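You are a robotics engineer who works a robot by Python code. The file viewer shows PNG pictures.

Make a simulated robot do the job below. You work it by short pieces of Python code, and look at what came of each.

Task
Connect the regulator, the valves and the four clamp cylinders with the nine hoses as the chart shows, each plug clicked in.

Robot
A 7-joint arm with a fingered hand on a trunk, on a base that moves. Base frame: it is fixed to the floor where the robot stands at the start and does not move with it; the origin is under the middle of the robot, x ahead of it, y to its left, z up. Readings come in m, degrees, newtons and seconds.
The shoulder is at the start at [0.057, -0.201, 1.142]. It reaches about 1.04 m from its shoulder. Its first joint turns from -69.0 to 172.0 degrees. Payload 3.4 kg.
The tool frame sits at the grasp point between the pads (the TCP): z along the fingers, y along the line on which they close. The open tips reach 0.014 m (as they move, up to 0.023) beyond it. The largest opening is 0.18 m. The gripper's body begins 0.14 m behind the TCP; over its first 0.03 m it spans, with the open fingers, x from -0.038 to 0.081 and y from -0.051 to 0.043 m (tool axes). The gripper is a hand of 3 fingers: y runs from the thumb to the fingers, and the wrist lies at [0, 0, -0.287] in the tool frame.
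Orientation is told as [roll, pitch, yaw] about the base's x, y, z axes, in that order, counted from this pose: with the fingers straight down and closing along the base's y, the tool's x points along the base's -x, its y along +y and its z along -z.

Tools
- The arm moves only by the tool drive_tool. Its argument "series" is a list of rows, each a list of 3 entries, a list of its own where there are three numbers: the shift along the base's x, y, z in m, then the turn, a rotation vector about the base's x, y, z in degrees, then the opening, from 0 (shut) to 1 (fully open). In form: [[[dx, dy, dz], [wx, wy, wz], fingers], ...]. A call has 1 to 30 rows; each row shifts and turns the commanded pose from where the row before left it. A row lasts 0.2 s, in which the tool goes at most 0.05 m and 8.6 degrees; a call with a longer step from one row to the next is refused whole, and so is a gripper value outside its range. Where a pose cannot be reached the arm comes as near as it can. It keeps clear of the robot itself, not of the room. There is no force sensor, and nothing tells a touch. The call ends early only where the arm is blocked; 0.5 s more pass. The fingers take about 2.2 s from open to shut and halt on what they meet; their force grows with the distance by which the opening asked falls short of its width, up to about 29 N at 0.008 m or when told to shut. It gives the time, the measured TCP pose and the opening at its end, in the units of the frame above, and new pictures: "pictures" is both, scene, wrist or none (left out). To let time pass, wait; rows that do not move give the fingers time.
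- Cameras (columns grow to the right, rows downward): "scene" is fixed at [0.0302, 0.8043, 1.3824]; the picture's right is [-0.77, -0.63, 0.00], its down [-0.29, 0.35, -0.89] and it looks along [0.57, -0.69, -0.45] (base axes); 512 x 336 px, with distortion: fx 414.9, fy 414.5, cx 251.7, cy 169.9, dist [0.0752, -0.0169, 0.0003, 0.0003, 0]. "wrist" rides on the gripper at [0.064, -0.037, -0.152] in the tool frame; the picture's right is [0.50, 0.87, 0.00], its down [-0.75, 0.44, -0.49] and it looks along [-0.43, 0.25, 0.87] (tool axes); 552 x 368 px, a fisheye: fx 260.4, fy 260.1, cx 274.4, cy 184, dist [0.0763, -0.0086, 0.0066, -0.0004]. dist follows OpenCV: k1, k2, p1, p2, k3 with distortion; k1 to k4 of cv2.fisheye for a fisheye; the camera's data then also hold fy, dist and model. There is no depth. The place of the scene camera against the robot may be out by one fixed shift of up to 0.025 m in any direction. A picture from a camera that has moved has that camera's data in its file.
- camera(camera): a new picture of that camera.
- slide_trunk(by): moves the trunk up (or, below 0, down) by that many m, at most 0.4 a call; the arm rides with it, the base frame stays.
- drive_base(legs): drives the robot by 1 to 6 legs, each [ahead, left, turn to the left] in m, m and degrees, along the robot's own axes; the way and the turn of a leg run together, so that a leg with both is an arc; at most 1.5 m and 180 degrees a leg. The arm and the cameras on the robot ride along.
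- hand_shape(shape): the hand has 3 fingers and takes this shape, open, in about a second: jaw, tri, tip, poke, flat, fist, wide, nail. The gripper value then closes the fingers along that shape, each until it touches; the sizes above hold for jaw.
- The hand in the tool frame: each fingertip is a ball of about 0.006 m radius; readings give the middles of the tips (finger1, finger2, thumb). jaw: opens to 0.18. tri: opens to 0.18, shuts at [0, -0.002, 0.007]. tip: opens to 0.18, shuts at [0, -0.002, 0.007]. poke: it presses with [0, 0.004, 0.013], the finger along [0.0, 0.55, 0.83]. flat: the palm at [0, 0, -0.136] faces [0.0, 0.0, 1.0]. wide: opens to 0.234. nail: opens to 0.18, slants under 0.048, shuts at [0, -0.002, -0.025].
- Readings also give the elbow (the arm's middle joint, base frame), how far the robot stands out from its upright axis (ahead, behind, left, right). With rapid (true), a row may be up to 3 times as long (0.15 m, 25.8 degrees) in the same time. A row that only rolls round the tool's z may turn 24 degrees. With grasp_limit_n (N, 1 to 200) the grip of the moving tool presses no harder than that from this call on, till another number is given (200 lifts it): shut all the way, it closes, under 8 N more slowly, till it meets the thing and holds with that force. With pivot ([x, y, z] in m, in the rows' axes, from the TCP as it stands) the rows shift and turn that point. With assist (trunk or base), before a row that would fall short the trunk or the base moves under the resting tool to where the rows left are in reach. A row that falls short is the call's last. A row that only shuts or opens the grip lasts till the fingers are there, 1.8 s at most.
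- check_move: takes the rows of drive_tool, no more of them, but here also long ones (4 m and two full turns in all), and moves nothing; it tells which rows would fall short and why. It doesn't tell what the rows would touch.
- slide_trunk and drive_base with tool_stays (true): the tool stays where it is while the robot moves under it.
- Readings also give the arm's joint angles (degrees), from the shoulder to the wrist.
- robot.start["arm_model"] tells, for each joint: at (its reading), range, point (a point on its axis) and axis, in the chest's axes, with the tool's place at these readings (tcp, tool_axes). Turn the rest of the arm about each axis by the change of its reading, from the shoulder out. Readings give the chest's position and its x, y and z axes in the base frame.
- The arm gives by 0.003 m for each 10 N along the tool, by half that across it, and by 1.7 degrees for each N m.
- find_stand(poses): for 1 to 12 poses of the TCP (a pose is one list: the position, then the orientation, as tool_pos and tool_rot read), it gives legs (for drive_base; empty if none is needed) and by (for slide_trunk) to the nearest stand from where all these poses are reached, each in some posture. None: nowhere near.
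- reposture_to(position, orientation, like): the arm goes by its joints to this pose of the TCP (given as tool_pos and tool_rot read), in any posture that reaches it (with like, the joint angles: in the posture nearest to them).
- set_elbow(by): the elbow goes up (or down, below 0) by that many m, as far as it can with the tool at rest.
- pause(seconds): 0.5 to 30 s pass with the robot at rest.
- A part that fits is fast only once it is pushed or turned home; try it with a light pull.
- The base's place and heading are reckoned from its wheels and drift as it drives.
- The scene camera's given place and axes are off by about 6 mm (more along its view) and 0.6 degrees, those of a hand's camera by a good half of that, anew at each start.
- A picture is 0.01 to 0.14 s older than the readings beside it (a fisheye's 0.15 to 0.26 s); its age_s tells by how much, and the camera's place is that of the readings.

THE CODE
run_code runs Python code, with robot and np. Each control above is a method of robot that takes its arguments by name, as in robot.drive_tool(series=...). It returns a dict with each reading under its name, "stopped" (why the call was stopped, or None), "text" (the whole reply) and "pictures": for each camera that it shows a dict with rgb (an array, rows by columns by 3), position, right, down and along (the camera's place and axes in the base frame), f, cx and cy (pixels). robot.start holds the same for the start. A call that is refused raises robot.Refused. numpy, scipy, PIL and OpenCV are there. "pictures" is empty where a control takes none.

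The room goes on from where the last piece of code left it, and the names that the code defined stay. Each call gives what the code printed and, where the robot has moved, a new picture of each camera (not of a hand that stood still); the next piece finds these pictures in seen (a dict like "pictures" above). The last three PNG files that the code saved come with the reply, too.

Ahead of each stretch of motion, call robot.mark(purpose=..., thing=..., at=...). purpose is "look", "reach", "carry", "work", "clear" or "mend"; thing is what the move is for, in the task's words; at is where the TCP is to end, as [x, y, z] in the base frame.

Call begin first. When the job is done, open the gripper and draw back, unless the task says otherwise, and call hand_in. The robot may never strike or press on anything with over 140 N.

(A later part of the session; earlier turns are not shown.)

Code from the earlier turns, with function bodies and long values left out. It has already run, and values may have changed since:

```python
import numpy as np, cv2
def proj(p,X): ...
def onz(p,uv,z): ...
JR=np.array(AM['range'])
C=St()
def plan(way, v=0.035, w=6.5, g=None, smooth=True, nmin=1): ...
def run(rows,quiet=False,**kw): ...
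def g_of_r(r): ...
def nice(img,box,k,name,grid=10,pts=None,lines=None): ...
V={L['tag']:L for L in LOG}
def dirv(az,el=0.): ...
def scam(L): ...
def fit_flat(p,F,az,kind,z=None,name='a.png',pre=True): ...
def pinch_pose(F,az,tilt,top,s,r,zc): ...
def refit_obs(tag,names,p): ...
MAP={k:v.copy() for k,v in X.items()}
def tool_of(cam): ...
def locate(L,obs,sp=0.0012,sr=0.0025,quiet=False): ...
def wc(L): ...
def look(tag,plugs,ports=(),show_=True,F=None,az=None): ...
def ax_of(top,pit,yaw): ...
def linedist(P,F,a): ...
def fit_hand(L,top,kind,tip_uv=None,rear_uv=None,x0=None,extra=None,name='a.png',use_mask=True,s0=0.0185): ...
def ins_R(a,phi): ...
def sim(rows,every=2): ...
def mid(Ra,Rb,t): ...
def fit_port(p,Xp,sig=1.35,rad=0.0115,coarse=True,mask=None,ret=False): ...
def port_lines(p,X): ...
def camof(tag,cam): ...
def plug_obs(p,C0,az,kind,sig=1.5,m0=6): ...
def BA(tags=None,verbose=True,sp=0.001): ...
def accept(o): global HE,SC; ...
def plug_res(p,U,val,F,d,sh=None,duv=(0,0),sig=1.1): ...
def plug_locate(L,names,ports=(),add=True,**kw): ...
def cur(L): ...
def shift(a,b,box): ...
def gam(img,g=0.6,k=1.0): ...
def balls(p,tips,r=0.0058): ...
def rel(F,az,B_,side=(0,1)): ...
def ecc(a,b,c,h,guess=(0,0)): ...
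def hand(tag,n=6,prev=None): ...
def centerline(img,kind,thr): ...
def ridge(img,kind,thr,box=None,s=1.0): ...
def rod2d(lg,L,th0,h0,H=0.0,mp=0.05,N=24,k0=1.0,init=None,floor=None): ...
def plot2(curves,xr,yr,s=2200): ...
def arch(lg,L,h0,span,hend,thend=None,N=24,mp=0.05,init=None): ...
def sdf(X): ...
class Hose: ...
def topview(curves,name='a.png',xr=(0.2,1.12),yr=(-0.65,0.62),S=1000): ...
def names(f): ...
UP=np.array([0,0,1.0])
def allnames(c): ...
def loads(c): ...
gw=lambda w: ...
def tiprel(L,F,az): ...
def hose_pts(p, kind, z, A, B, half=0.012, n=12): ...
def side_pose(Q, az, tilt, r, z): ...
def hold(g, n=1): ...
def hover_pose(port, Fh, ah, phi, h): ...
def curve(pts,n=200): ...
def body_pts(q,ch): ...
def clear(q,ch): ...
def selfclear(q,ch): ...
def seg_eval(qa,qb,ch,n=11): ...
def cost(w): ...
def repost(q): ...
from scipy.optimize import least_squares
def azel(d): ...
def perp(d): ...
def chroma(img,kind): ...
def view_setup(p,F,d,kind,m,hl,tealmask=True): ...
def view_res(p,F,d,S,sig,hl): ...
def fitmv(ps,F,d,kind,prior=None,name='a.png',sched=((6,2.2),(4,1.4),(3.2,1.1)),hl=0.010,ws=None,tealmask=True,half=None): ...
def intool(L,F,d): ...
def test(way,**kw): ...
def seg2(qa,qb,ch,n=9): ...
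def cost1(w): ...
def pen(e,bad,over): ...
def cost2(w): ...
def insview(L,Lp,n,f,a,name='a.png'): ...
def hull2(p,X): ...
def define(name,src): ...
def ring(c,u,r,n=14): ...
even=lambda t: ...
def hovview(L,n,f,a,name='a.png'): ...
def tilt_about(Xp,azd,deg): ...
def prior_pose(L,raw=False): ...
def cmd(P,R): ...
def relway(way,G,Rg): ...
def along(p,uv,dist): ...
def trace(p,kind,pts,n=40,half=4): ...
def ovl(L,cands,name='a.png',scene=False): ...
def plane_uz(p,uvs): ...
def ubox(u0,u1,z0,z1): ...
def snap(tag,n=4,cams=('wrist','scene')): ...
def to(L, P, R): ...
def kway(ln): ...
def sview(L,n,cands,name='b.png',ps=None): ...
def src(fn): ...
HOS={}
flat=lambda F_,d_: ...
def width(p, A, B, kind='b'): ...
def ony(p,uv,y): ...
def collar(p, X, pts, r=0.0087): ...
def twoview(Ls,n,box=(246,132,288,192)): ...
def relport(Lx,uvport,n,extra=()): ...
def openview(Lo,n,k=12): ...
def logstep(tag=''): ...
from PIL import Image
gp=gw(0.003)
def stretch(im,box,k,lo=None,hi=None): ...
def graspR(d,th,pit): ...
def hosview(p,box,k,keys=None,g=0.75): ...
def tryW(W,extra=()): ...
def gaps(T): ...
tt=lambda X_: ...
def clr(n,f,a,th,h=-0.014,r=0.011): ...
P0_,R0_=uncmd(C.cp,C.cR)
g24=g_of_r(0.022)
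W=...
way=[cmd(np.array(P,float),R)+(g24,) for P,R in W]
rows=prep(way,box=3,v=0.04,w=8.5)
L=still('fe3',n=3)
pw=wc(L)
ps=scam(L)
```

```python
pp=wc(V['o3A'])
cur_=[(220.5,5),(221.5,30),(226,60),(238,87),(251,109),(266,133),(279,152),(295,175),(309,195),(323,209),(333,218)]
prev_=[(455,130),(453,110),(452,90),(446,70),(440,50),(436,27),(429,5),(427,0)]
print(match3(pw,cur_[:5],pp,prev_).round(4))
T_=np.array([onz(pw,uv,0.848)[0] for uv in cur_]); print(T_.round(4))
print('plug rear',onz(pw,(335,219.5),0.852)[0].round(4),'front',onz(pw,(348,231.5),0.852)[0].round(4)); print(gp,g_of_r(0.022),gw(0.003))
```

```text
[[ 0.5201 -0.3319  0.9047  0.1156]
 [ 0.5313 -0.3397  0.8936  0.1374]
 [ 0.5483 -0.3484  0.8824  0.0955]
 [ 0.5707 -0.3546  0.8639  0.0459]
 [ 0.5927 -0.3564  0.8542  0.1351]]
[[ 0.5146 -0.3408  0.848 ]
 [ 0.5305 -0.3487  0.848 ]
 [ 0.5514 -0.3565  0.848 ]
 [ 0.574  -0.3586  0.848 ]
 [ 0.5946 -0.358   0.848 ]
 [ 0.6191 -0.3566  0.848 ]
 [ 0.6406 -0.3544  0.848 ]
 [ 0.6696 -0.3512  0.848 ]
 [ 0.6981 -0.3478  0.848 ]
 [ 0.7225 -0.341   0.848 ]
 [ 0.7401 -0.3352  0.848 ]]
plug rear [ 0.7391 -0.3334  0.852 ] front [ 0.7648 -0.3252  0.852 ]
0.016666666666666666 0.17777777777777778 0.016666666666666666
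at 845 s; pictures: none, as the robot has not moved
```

```python
Rp=thR(216,-25,8); G=np.array([0.636,-0.3548,0.8553])-0.0025*dirv(96)-0.001*dirv(-25)
way=[to(L,G+UP*0.016,Rp)+(g_of_r(0.019),),to(L,G,Rp)+(g_of_r(0.018),)]
rows=plan(way,v=0.016); k,t=ok(rows); print(k,t[:200]); assert k
robot.mark(purpose='reach',thing='free end of the blue hose for RIGHT CLOSE',at=way[-1][0].round(3).tolist())
run(rows); run(hold(gp,4),grasp_limit_n=5); print(spiral())
L2=snap('pin3',n=2); Image.fromarray(nice(gam(wc(L2)['rgb'],0.7,1.15),(200,100,400,280),5,None,20)).save('a.png')
```

```text
True every row is in reach
fingertips at the last pose, as now bent (base frame): [[0.631, -0.34, 0.844], [0.655, -0.371, 0.849], [0.616, -0.376, 0.844]]
t 846.6 stopped None pos [0.6354, -0.3633, 0.8557] rot [4.2, -6.8, -54.7] w 0.0244 | err mm [ 0.8 -0.8  1.3] deg [ 0.24 -0.35 -0.51]
   q [59.2, 42.7, -70.4, 45.1, 71.7, -65.5, -33.7] elbow [0.2576, -0.2482, 1.2546] tip r [17.9 18.1 18.2] z [6.7 8.7 6.8]
t 848.0 stopped None pos [0.6352, -0.362, 0.8559] rot [4.2, -6.9, -54.2] w 0.0002 | err mm [0.6 0.5 1.5] deg [ 0.16 -0.41 -0.01]
   q [59.3, 42.5, -70.4, 44.7, 71.8, -65.5, -34.4] elbow [0.2591, -0.2474, 1.2505] tip r [9.5 6.  7.1] z [8.4 8.9 8.4]
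tips r [9.5 6.  7.1] az off [2. 3. 6.]
at 848 s; pictures: scene, wrist, a.png
```

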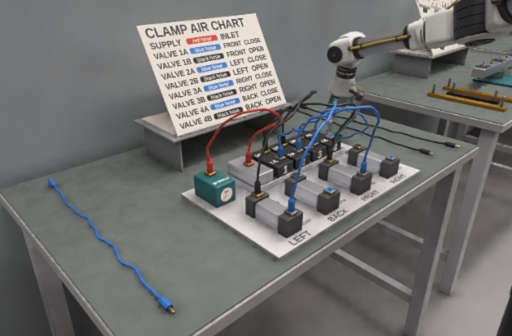

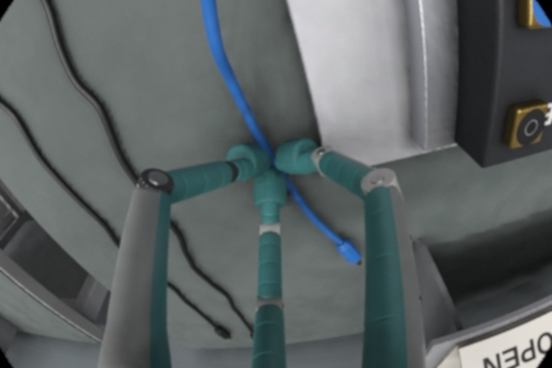

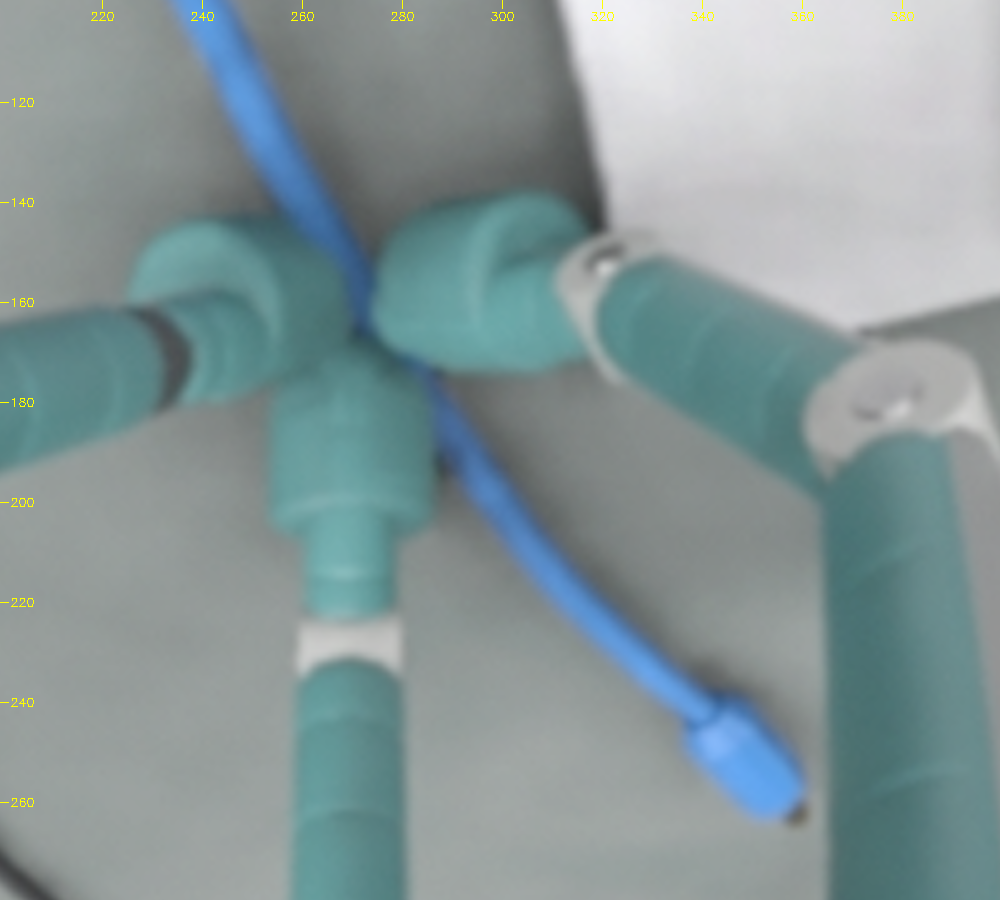

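```python
Pq,Rq=uncmd(C.cp,C.cR)
robot.mark(purpose='carry',thing='free end of the blue hose for RIGHT CLOSE',at=cmd(np.array([0.262,-0.125,0.845]),thR(80))[0].round(3).tolist())
rows=plan([cmd(Pq+[-0.002,0,0.012],Rq)+(gp,),cmd(Pq+[-0.02,-0.004,0.05],thR(210,-25,7))+(gp,)],v=0.016); assert ok(rows)[0]
run(rows); print(spiral())
L2=snap('pin3b',n=1); Image.fromarray(nice(gam(wc(L2)['rgb'],0.7,1.15),(200,80,400,260),5,None,20)).save('a.png')
```

```text
t 849.6 stopped None pos [0.6129, -0.3668, 0.9014] rot [4.1, -5.6, -60.2] w 0.0002 | err mm [-1.7 -0.3 -3. ] deg [ 0.15  0.   -0.08]
   q [60.6, 52.1, -71.6, 61.4, 72.7, -70.8, -21.0] elbow [0.2231, -0.2949, 1.2738] tip r [9.1 4.7 5.7] z [8.5 8.7 8. ]
tips r [9.1 4.7 5.7] az off [-7.  9. -6.]
at 850 s; pictures: scene, wrist, a.png
```

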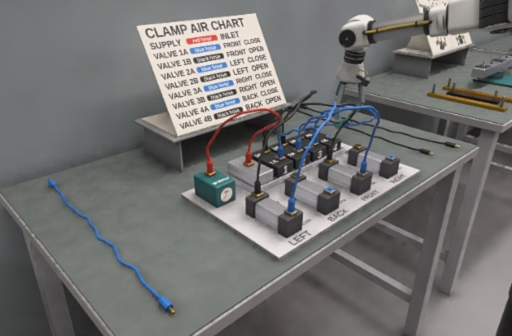

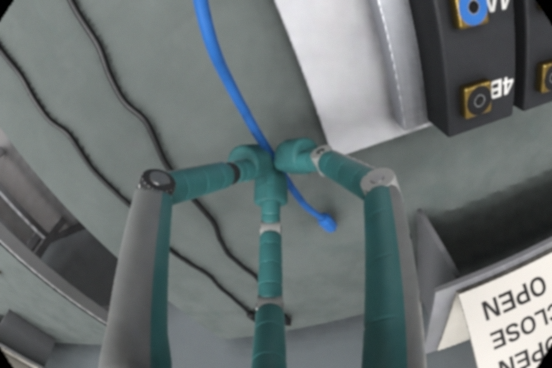

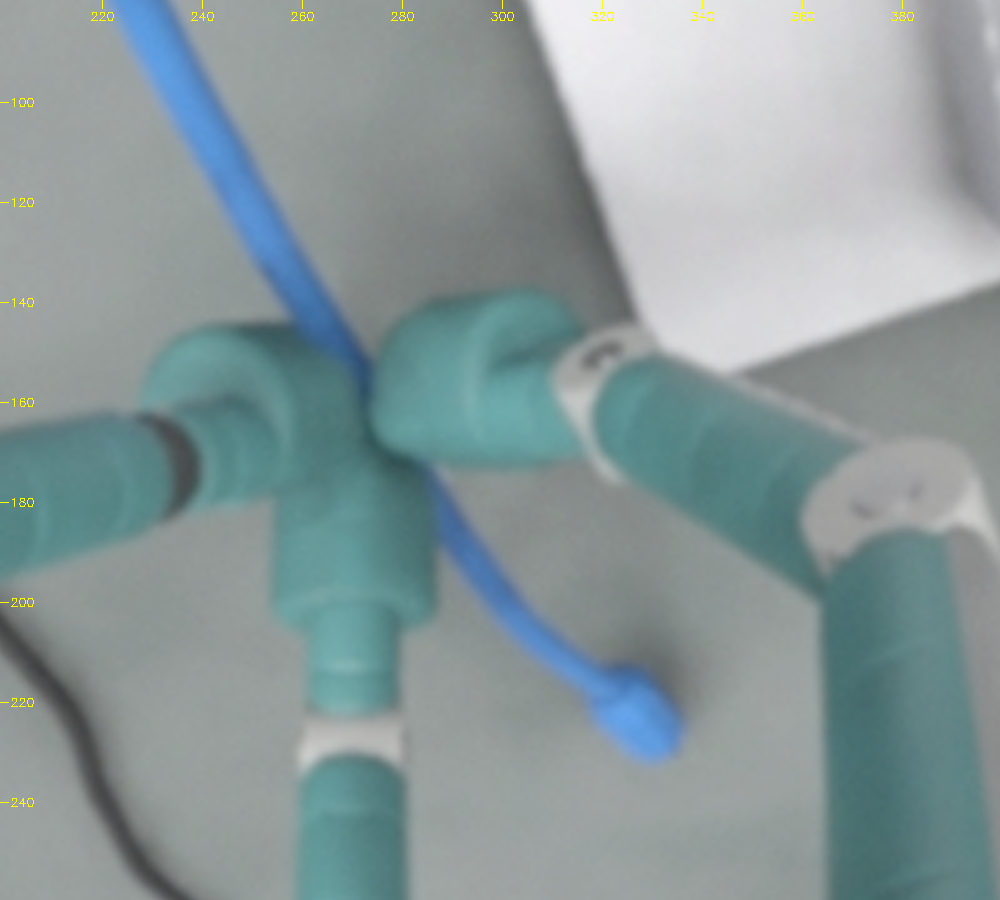

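```python
HOS.pop('B',None)
W=[((0.575,-0.378,0.965),thR(198,-25,4)),((0.49,-0.385,1.0),thR(175)),((0.385,-0.325,1.015),thR(142)),((0.305,-0.215,1.0),thR(108)),((0.272,-0.14,0.935),thR(88)),((0.258,-0.125,0.85),thR(82))]
way=[cmd(np.array(P,float),R)+(gp,) for P,R in W]
rows=prep(way,box=4,v=0.035,w=8.0)
assert ok(rows)[0]
run(rows); print(spiral())
L=snap('sw3',n=1); Image.fromarray(np.hstack([cv2.resize(gam(wc(L)['rgb'],0.7,1.1),(828,552)),nice(gam(scam(L)['rgb'],0.75,1.1),(280,70,500,290),3,None,20)[:552]])).save('a.png')
```

```text
23 every row is in reach
fingertips at the last pose, as now bent (base frame): [[0.264, -0.136, 0.839], [0.251, -0.132, 0.838], [0.256, -0.126, 0.839]]
hose  [220 222 227 233 241 251 260 258 254 246 237 227 215 198 175 152 130 112 102 101 104 107 109 110]
solid [ 47  51  61  77  96 115 128 137 144 149 148 138 125 111  99  89  84  82  73  62  43  31  25  22]
body  [225 225 228 233 239 244 246 242 236 226 215 202 187 172 156 140 123 102  78  58  47  42  41  40]
t 855.1 stopped None pos [0.2546, -0.1299, 0.8471] rot [0.1, -0.3, 171.8] w 0.0002 | err mm [-2.6  0.8 -1.7] deg [-0.06  0.31 -0.29]
   q [30.6, 77.3, -82.4, 135.0, 42.5, -66.5, 165.4] elbow [0.0532, -0.3809, 1.3034] tip r [6.1 4.7 3.6] z [6.5 8.2 8.7]
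tips r [6.1 4.7 3.6] az off [  2. -14.   0.]
at 855 s; pictures: scene, wrist, a.png
```

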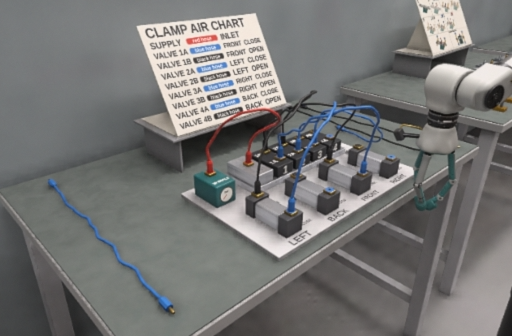

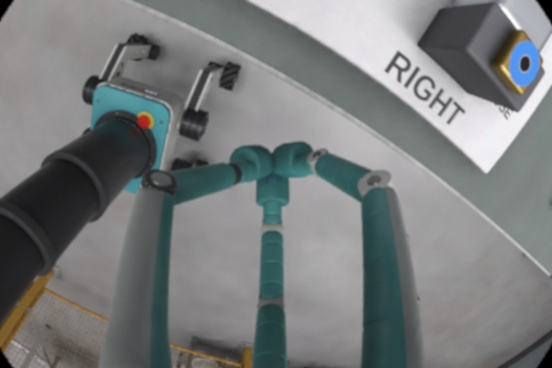

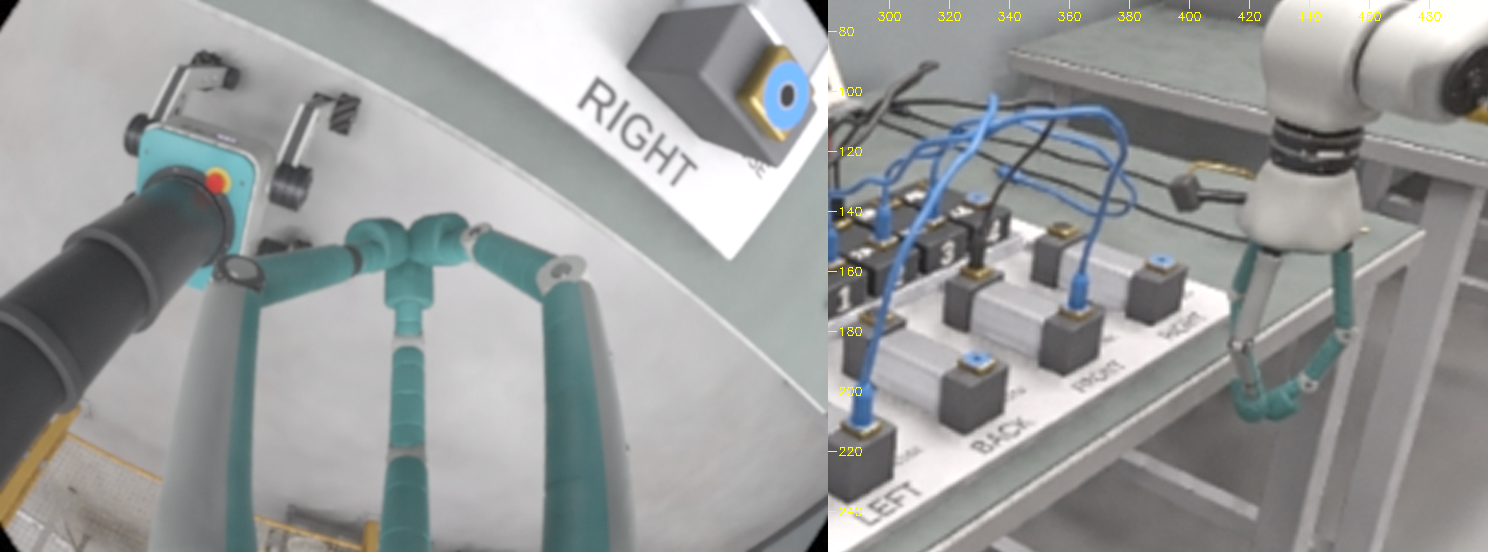

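```python
L=still('sl3',n=5); ps=scam(L)
Image.fromarray(nice(gam(ps['rgb'],0.75,1.1),(290,90,430,175),12,None,10)).save('a.png')
```

```text
at 855 s; pictures: a.png
```

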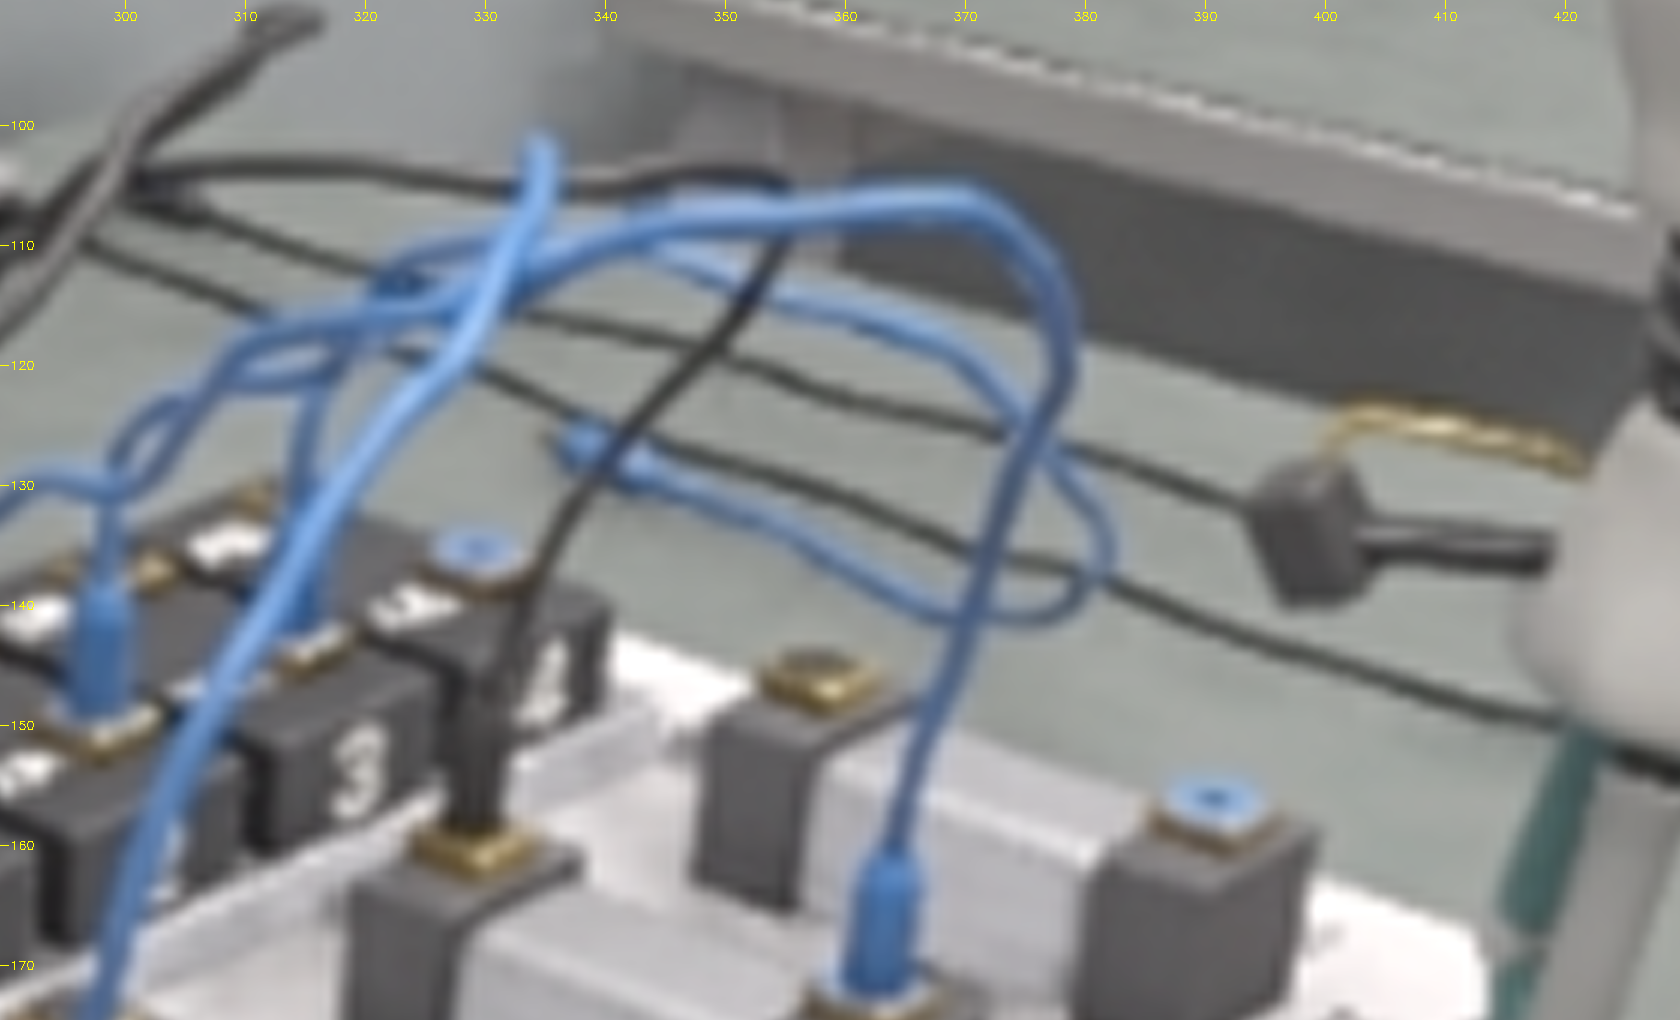

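```python
E=[(336,126.3),(343,129),(352,132.5),(360,137),(368,141),(376,141),(381,137),(381,132),(376,126),(368,118),(355,114),(343,110),(330,109.5),(322,112),(317,120),(315,130)]
T_=np.array([onz(ps,uv,0.849)[0] for uv in E[:6]]); print(T_.round(3))
# fit: fixed at the port, free end on the table
def freefit(P0,obs,n0,Pend,Lh=0.52,N=22,ws=0.25):
    A=MAP[n0]+UP*0.029; Q=polypts(np.array(P0,float),20); s=np.r_[0,np.cumsum(np.linalg.norm(np.diff(Q,axis=0),axis=1))]
    X0=np.c_[[np.interp(np.linspace(0,s[-1],N+1),s,Q[:,i]) for i in range(3)]].T[1:]
    full=lambda x: np.vstack([A,x.reshape(-1,3)])
    def dist(U,E):
        a=U[:-1][None]; b=(U[1:]-U[:-1])[None]; t=np.clip(((E[:,None]-a)*b).sum(2)/np.maximum((b*b).sum(2),1e-9),0,1)
        return np.linalg.norm(E[:,None]-a-t[...,None]*b,axis=2).min(1)
    def fun(x):
        X=full(x); D=np.diff(X,axis=0); l=np.linalg.norm(D,axis=1); T=np.vstack([UP,D/l[:,None]])
        r=[np.diff(T,axis=0).ravel()/ws,(l-l.mean())/0.002,[(l.sum()-Lh)/0.008],(X[-1]-Pend)/0.002,np.minimum(X[:,2]-0.848,0)/0.001,(X[-3:,2]-0.849)/0.002]
        for p,E in obs: r.append(dist(proj(p,X),np.array(E,float))/0.7)
        return np.concatenate(r)
    r=least_squares(fun,X0.ravel(),x_scale=0.01,max_nfev=80); X=full(r.x); print('len %.3f cost %.1f'%(np.linalg.norm(np.diff(X,axis=0),axis=1).sum(),r.cost)); return X
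Pe=onz(ps,(343,129),0.852)[0]
Hb=freefit([MAP['3A']+UP*0.029,[0.573,-0.142,0.98],[0.54,-0.19,1.0],[0.47,-0.27,0.96],[0.46,-0.34,0.90],[0.50,-0.385,0.855],[0.55,-0.40,0.848],Pe],[(ps,E[1:])],'3A',Pe); print(Hb.round(3))
```

```text
[[ 0.665 -0.432  0.849]
 [ 0.634 -0.424  0.849]
 [ 0.595 -0.415  0.849]
 [ 0.557 -0.396  0.849]
 [ 0.522 -0.381  0.849]
 [ 0.503 -0.397  0.849]]
len 0.520 cost 11.9
[[ 0.579 -0.139  0.941]
 [ 0.58  -0.142  0.964]
 [ 0.577 -0.15   0.986]
 [ 0.566 -0.164  1.001]
 [ 0.55  -0.18   1.004]
 [ 0.532 -0.196  1.001]
 [ 0.516 -0.212  0.994]
 [ 0.501 -0.228  0.986]
 [ 0.487 -0.246  0.978]
 [ 0.476 -0.263  0.966]
 [ 0.468 -0.279  0.95 ]
 [ 0.462 -0.295  0.934]
 [ 0.459 -0.312  0.918]
 [ 0.462 -0.328  0.9  ]
 [ 0.47  -0.342  0.883]
 [ 0.483 -0.355  0.869]
 [ 0.5   -0.368  0.858]
 [ 0.52  -0.379  0.85 ]
 [ 0.541 -0.39   0.848]
 [ 0.562 -0.4    0.848]
 [ 0.584 -0.409  0.849]
 [ 0.607 -0.414  0.85 ]
 [ 0.631 -0.418  0.851]]
at 855 s; pictures: none, as the robot has not moved
```

```python
HOS['B']=Hb
W=[((0.258,-0.17,0.93),thR(98)),((0.31,-0.29,0.975),thR(130)),((0.42,-0.385,0.965),thR(162)),((0.497,-0.375,0.945),thR(175)),((0.502,-0.371,0.905),thR(175))]
gs=[0.08,0.14,g_of_r(0.022),g_of_r(0.022),g_of_r(0.022)]
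way=[cmd(np.array(P,float),R)+(g,) for (P,R),g in zip(W,gs)]
rows=prep(way,box=3,v=0.04,w=8.4)
pc=np.array(pathclear(rows,allh())); assert ok(rows)[0] and pc.min()>3
robot.mark(purpose='mend',thing='free end of the blue hose for RIGHT CLOSE',at=way[-1][0].round(3).tolist())
run(rows); L=still('fe3b',n=3); aloc(L); pw=wc(L); ps2=scam(L)
Image.fromarray(nice(gam(pw['rgb'],0.75,1.1),(100,0,552,330),3,None,20,lines=[(proj(pw,HOS['B']),(255,255,255))])).save('a.png')
```

```text
16 every row is in reach
fingertips at the last pose, as now bent (base frame): [[0.503, -0.372, 0.895], [0.503, -0.38, 0.894], [0.496, -0.376, 0.894]]
hose  [110 111 115 121 132 148 132 115  97  79  64  54  49  46  36  25  20]
solid [ 22  25  35  52  65  67  70  82  97 110 111 107 101  87  68  54  47]
body  [ 40  43  51  66  88 113 138 162 172 162 153 147 139 121 100  85  79]
t 858.9 stopped None pos [0.5015, -0.3753, 0.9025] rot [-0.1, -0.1, -95.1] w 0.0314 | err mm [-0.1  1.  -1.3] deg [-0.09  0.11 -0.19]
   q [53.9, 66.0, -69.9, 80.3, 77.6, -74.7, 18.3] elbow [0.1458, -0.3502, 1.2976] tip r [21.4 22.2 22.7] z [6.8 7.1 7. ]
located [ 0.5031 -0.3683  0.9043] vs prior [0.4 0.9 1. ] {'4B': 0.1}
at 859 s; pictures: scene, wrist, a.png
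```

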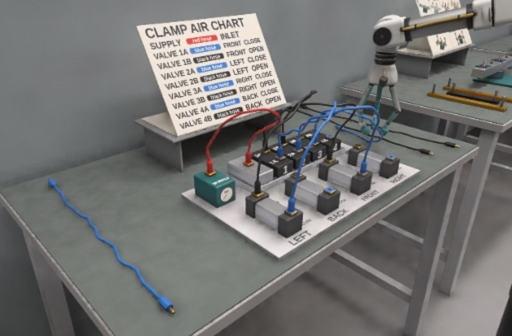

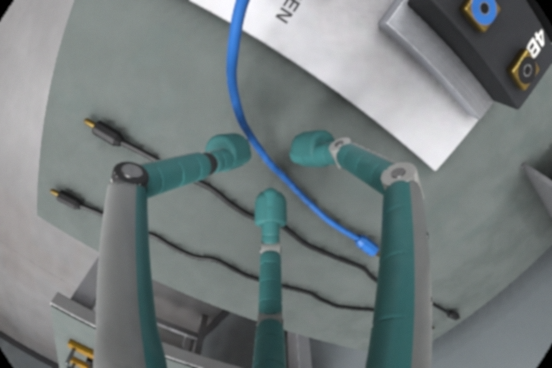

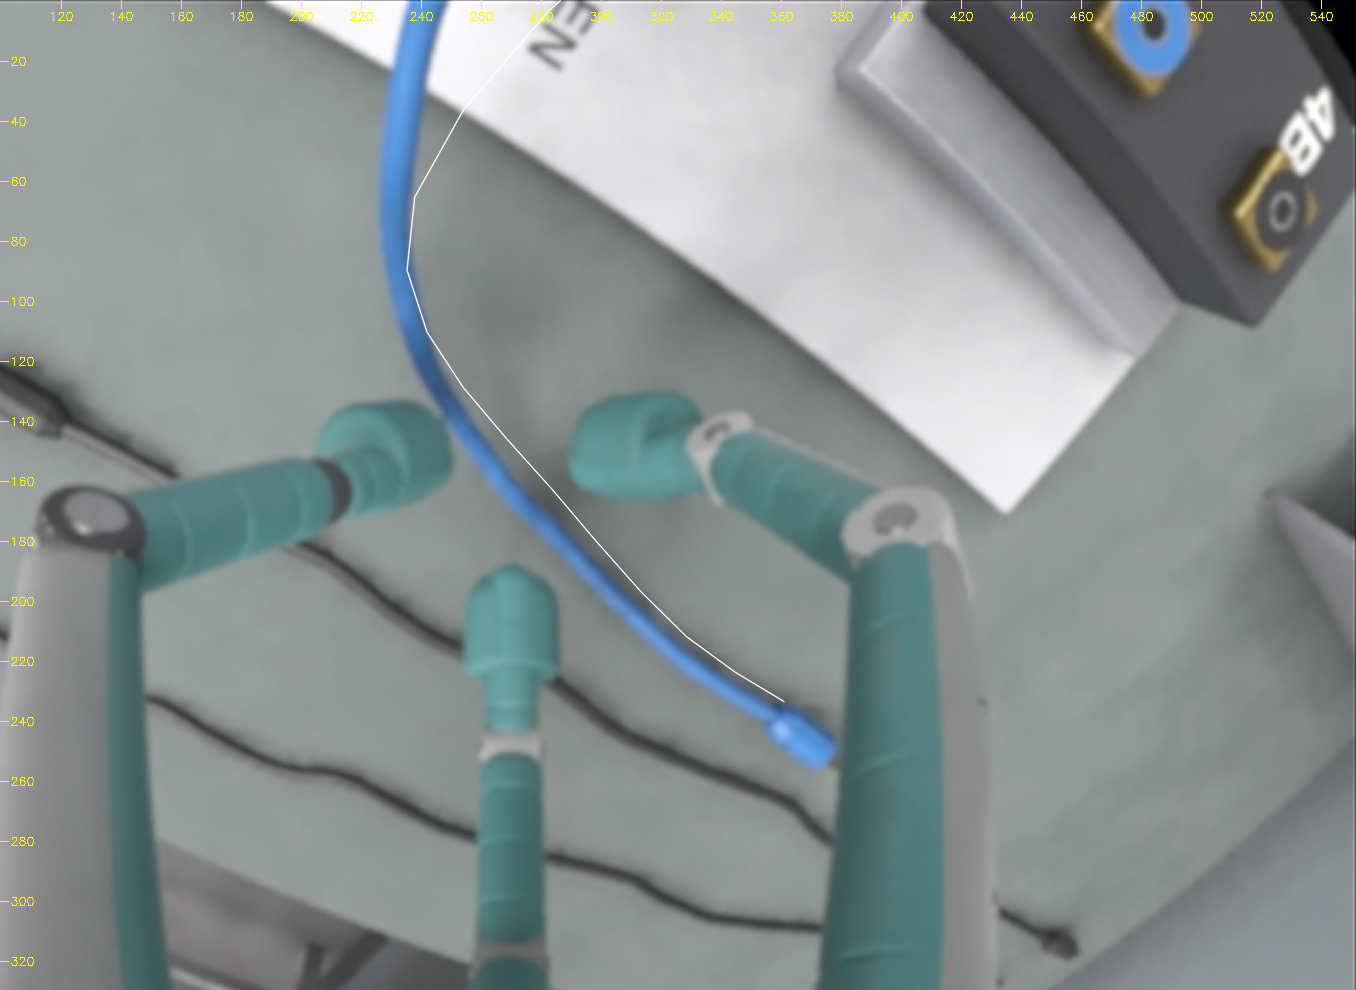

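```python
Ew=[(241,2),(235,28),(231.5,60),(232,85),(236,105),(244,127),(256,147),(270,166),(287,184),(305,202),(325,219),(345,232),(357,238.5)]
Pe=onz(pw,(358,239),0.852)[0]; print(Pe, proj(ps,Pe), 'k3 plug rear',onz(pw,(120,141),0.852)[0])
sh_=np.array([343,129])-proj(ps,Pe)[0]; print(sh_)
psx=dict(ps,cx=ps['cx']+sh_[0]*0.7,cy=ps['cy']+sh_[1]*0.7)
Hb=freefit(Hb,[(psx,E[1:]),(pw,Ew)],'3A',Pe); HOS['B']=Hb; print(Hb[10:].round(4)); print(match3(pw,Ew[:9],psx,E[:10]).round(4))
```

```text
[ 0.63144516 -0.42495244  0.852     ] [[343.844509   128.30690612]] k3 plug rear [ 0.37461225 -0.41910847  0.852     ]
[-0.844509    0.69309388]
len 0.536 cost 17.1
[[ 0.4515 -0.2736  0.9454]
 [ 0.4511 -0.2915  0.9294]
 [ 0.4545 -0.3105  0.9145]
 [ 0.4602 -0.3292  0.8999]
 [ 0.4694 -0.3463  0.8851]
 [ 0.4814 -0.3619  0.8707]
 [ 0.4968 -0.3763  0.8583]
 [ 0.5154 -0.3897  0.8499]
 [ 0.5372 -0.4002  0.8477]
 [ 0.5598 -0.4097  0.8477]
 [ 0.583  -0.4174  0.8487]
 [ 0.6068 -0.4228  0.8494]
 [ 0.6311 -0.4255  0.8507]]
[[ 0.451  -0.2835  0.935   0.0523]
 [ 0.452  -0.2949  0.9274  0.0644]
 [ 0.4555 -0.3103  0.9207  0.4321]
 [ 0.4601 -0.3232  0.9152  0.4971]
 [ 0.4653 -0.3382  0.8929  0.035 ]
 [ 0.4752 -0.3437  0.9116  0.0338]
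 [ 0.4912 -0.371   0.8626  0.0172]
 [ 0.5102 -0.3861  0.8524  0.0239]
 [ 0.5106 -0.3606  0.9258  0.0082]]
at 859 s; pictures: none, as the robot has not moved
```

```python
Rp=thR(169); G=np.array([0.4945,-0.374,0.8562])-0.002*dirv(49)
way=[to(L,G+UP*0.02,Rp)+(g_of_r(0.023),),to(L,G,Rp)+(g_of_r(0.022),)]
rows=plan(way,v=0.016); k,t=ok(rows); print(k,t[:200],np.array(pathclear(rows,allh())).T); assert k
run(rows); run(hold(gp,5),grasp_limit_n=5); print(spiral())
L2=snap('pin3c',n=2); Image.fromarray(nice(gam(wc(L2)['rgb'],0.7,1.15),(190,90,390,270),5,None,20)).save('a.png')
```

```text
True every row is in reach
fingertips at the last pose, as now bent (base frame): [[0.504, -0.367, 0.847], [0.497, -0.405, 0.847], [0.468, -0.38, 0.847]] [[16 11  6  6  8  7]
 [47 40 30 18  6 -1]]
t 860.5 stopped None pos [0.4905, -0.3834, 0.8536] rot [0.2, -0.3, -101.0] w 0.0318 | err mm [-1.2  0.2 -2.1] deg [-0.38 -0.09 -0.18]
   q [49.5, 64.3, -70.2, 76.3, 76.8, -69.3, 22.3] elbow [0.1466, -0.3424, 1.2786] tip r [21.4 22.2 22.7] z [6.8 7.1 7. ]
t 862.1 stopped None pos [0.4891, -0.3857, 0.855] rot [0.1, -0.4, -101.0] w 0.0 | err mm [-2.6 -2.1 -0.7] deg [-0.46  0.03 -0.18]
   q [49.6, 64.3, -70.2, 76.2, 76.8, -69.4, 22.3] elbow [0.1466, -0.3424, 1.2786] tip r [7.5 7.8 4.9] z [7.2 6.8 7. ]
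tips r [7.5 7.8 4.9] az off [ 2. -2.  2.]
at 862 s; pictures: scene, wrist, a.png
```

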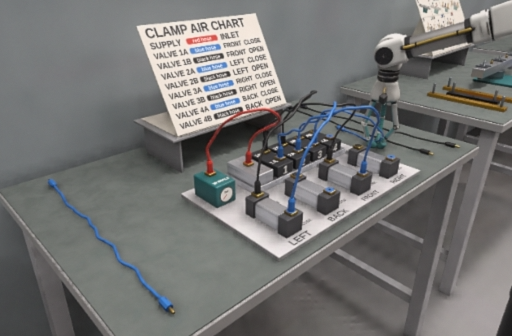

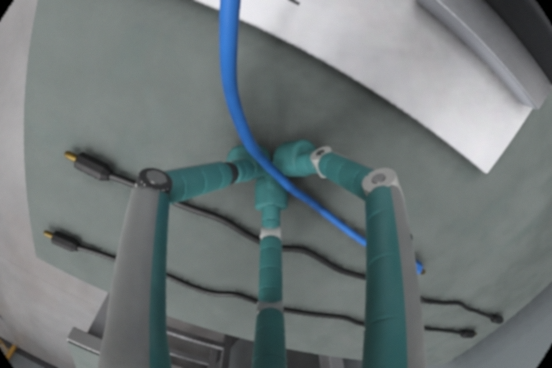

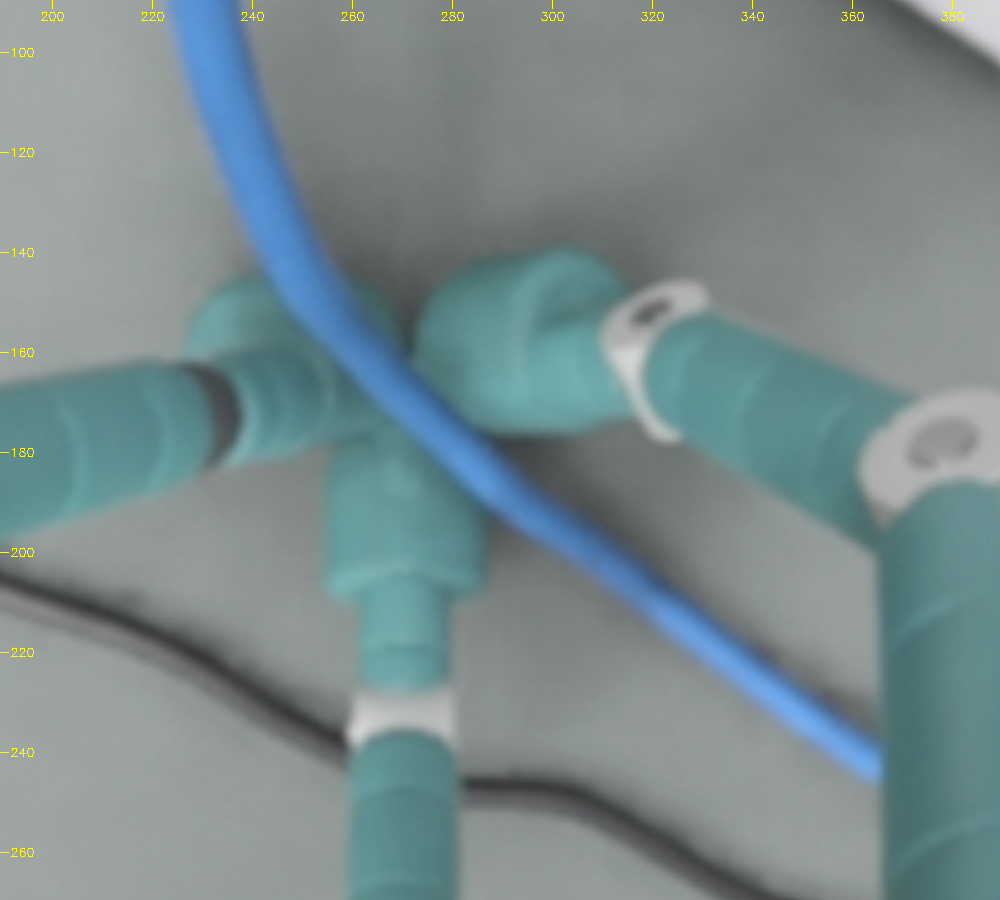

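```python
HOS.pop('B',None)
W=[((0.482,-0.376,0.925),thR(166)),((0.42,-0.35,0.995),thR(148)),((0.335,-0.27,1.02),thR(124)),((0.283,-0.17,1.0),thR(102)),((0.267,-0.13,0.93),thR(93)),((0.258,-0.125,0.85),thR(90))]
way=[cmd(np.array(P,float),R)+(gp,) for P,R in W]
rows=prep(way,box=4,v=0.03,w=8.0)
assert ok(rows)[0]
robot.mark(purpose='carry',thing='free end of the blue hose for RIGHT CLOSE',at=way[-1][0].round(3).tolist())
run(rows); print(spiral())
L=snap('sw3',n=1); Image.fromarray(np.hstack([cv2.resize(gam(wc(L)['rgb'],0.7,1.1),(828,552)),nice(gam(scam(L)['rgb'],0.75,1.1),(280,90,500,290),3,None,20)[:552]])).save('a.png')
```

```text
23 every row is in reach
fingertips at the last pose, as now bent (base frame): [[0.262, -0.135, 0.84], [0.25, -0.135, 0.84], [0.256, -0.126, 0.84]]
hose  [250 250 250 250 248 247 246 241 235 227 216 202 183 164 143 125 111 103 103 105 108 112 114 114]
solid [ -1   3  14  32  55  80 103 121 134 132 125 116 110 105 103 102  98  90  76  58  41  30  23  21]
body  [202 203 203 205 207 208 210 208 203 197 187 177 166 153 138 121  99  78  59  45  39  37  37  37]
t 867.3 stopped None pos [0.2576, -0.1314, 0.8487] rot [0.0, -0.3, 179.7] w 0.0 | err mm [ 0.4 -0.7 -0.1] deg [ 0.    0.3  -0.39]
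   q [31.9, 78.0, -83.1, 135.3, 43.2, -66.3, 157.3] elbow [0.0549, -0.3787, 1.3064] tip r [6.4 5.3 2.5] z [8.3 8.3 8.8]
tips r [6.4 5.3 2.5] az off [  4. -24.  -5.]
at 868 s; pictures: scene, wrist, a.png
```

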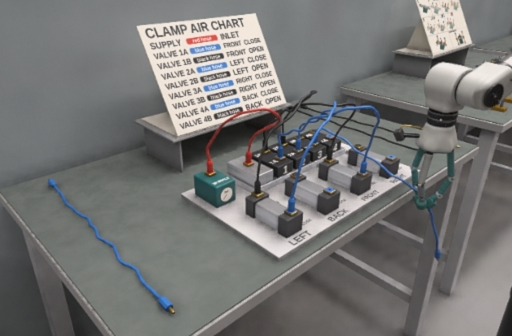

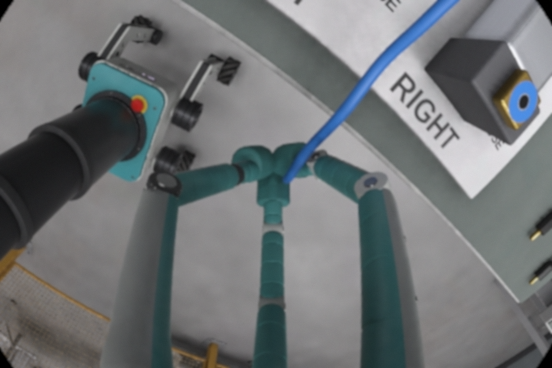

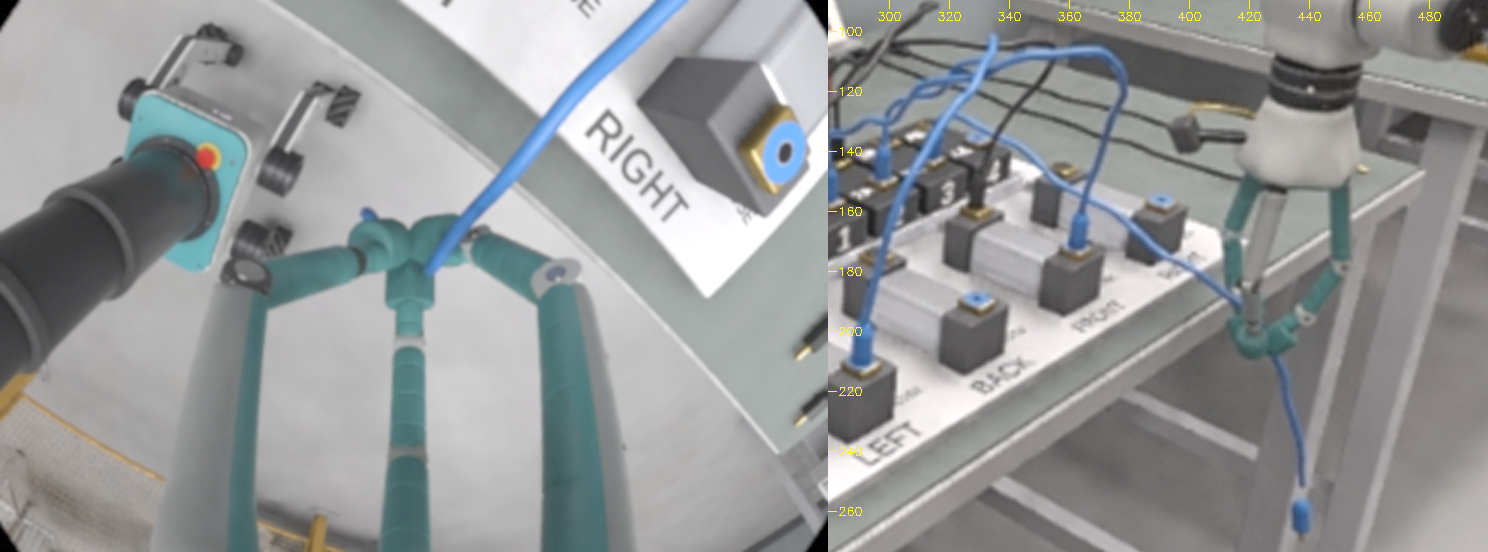

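```python
g24=g_of_r(0.024)
robot.mark(purpose='reach',thing='blue plug for RIGHT CLOSE',at=cmd(np.array([0.228,-0.125,0.85]),thR(172))[0].round(3).tolist())
run(hold(g24,4),grasp_limit_n=14)
W=[((0.245,-0.125,0.862),thR(115)),((0.228,-0.125,0.855),thR(172))]
way=[cmd(np.array(P,float),R)+(g24,) for P,R in W]; rows=prep(way,box=2,v=0.03,w=8.4); assert ok(rows)[0]
run(rows); L=settle('b3h2'); pw=wc(L); ps=scam(L)
Image.fromarray(np.hstack([nice(gam(pw['rgb'],0.75,1.1),(200,40,420,300),4,None,10),nice(gam(ps['rgb'],0.75,1.1),(370,160,470,290),8,None,10)])).save('a.png')
```

```text
t 869.9 stopped None pos [0.2565, -0.1321, 0.848] rot [0.1, -0.3, 179.8] w 0.0362 | err mm [-0.7 -1.4 -0.8] deg [-0.1   0.3  -0.29]
   q [31.9, 78.0, -83.1, 135.3, 43.2, -66.3, 157.2] elbow [0.0549, -0.3787, 1.3064] tip r [23.8 24.8 23.8] z [7.8 6.6 6.7]
12 every row is in reach
fingertips at the last pose, as now bent (base frame): [[0.24, -0.113, 0.844], [0.234, -0.154, 0.845], [0.202, -0.128, 0.845]]
hose  [113 111 107 102  97  94  92  93  96 100 107 113 115]
solid [10 11 15 20 25 27 29 32 35 40 45 50 52]
body  [ 37  38  40  45  52  61  71  83  95 106 108 110 110]
t 873.4 stopped None pos [0.2363, -0.1331, 0.8551] rot [0.3, 0.0, -99.5] w 0.0376 | err mm [ 9.1 -2.4  1.3] deg [-0.05 -0.3  -1.59]
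   q [32.2, 81.1, -86.7, 138.7, 39.4, -64.6, 79.2] elbow [0.0416, -0.3856, 1.323] tip r [28.3 24.8 23.8] z [6.6 6.6 6.7]
settle 2 0.02
at 878 s; pictures: scene, wrist, a.png
```

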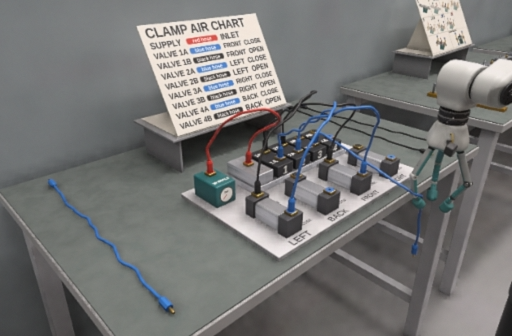

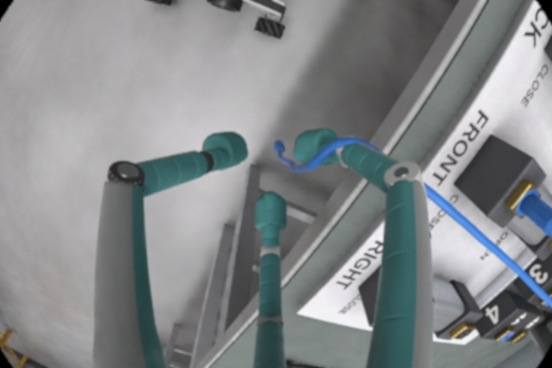

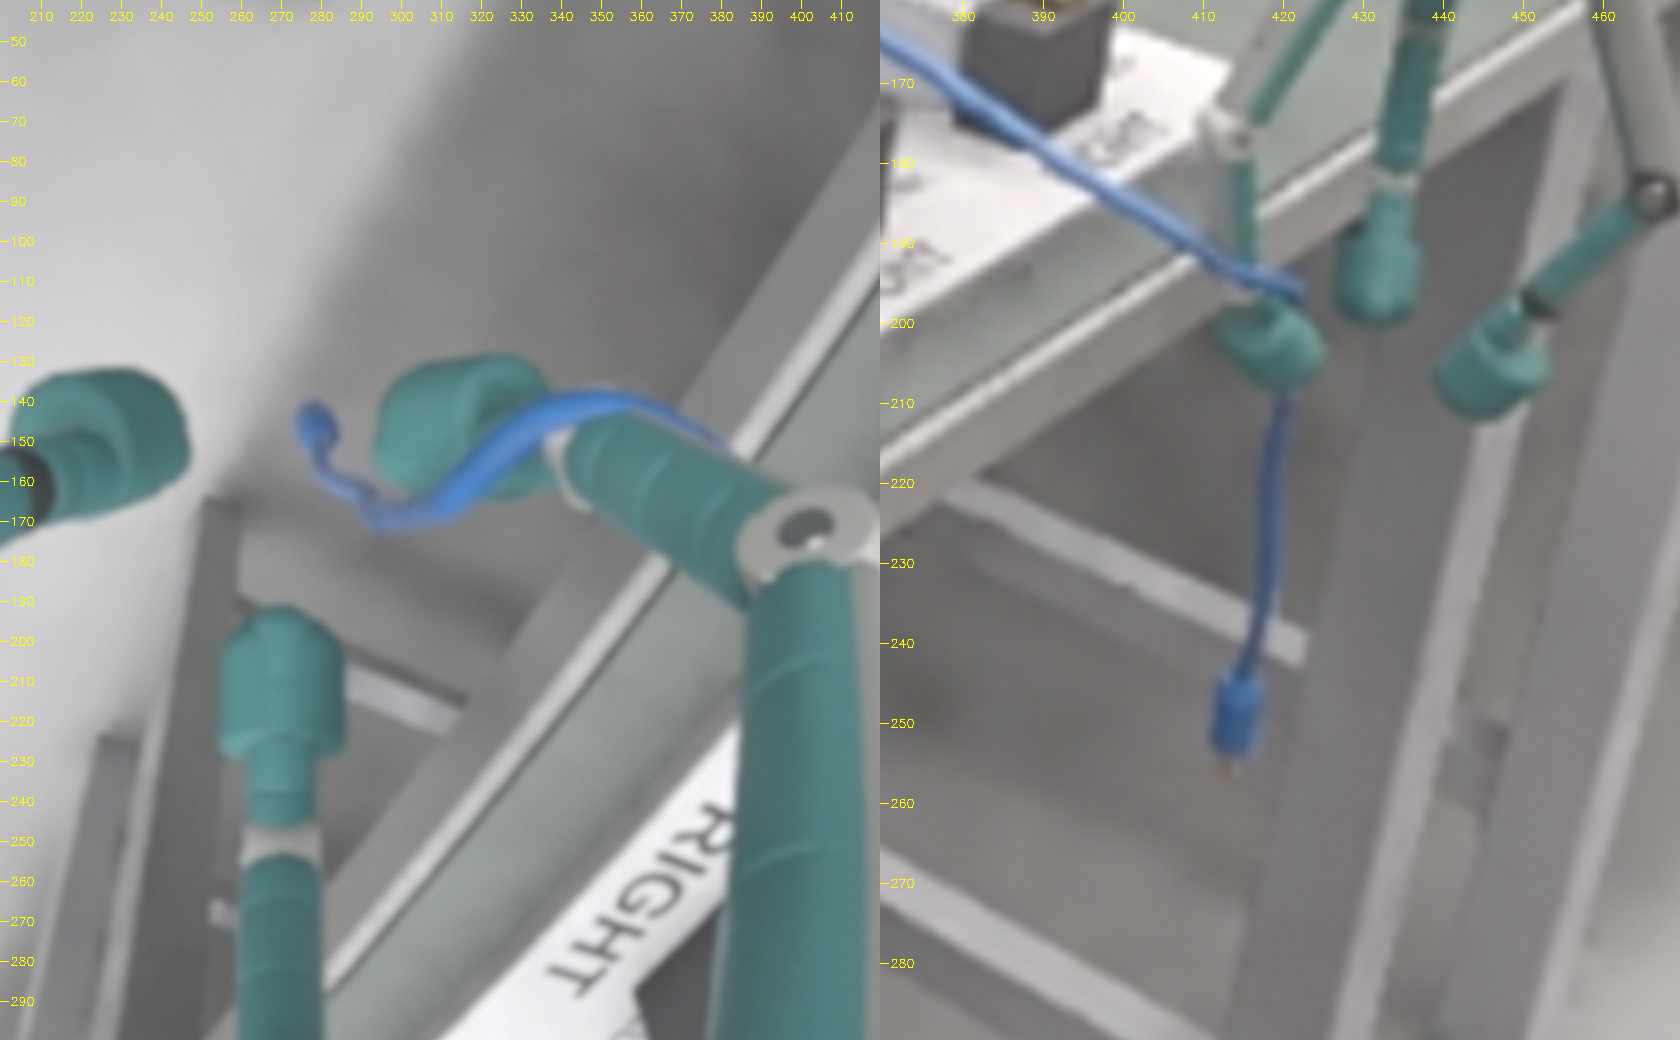

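```python
print(C.r['text'][-900:])
Lo=V['o3A']
Image.fromarray(np.hstack([nice(gam(scam(V['sl3'])['rgb'],0.75,1.1),(295,105,355,160),14,None,10),nice(gam(ps['rgb'],0.75,1.1),(295,105,355,160),14,None,10)])).save('a.png')
Image.fromarray(nice(gam(pw['rgb'],0.75,1.1),(280,100,552,368),5,None,20)).save('b.png')
```

```text
t: 873.4
tool_pos: [0.2363, -0.1331, 0.8551]
tool_rot: [0.3, 0.0, -99.5]
gripper_width: 0.0376
shape: jaw
fingertips: [[0.019, 0.021, 0.0066], [-0.0212, 0.0129, 0.0066], [0.0, -0.0238, 0.0067]]
joint angles: [32.2, 81.1, -86.7, 138.7, 39.4, -64.6, 79.2]
elbow: [0.0416, -0.3856, 1.323]
joints allow a turn about the tool's z of: [90.0, -250.0]
trunk travel left (down, up): [-0.503, 0.039]
robot x, y, heading: [-0.0281, 0.1935, -0.3]
stands out: [0.321, 0.285, 0.271, 0.656]
chest position: [-0.0235, 0.1826, 1.3963]
chest axes: [[1.0, -0.0028, -0.0044], [0.0028, 1.0, 0.0061], [0.0044, -0.0062, 1.0]]
at 878 s; pictures: a.png, b.png
```

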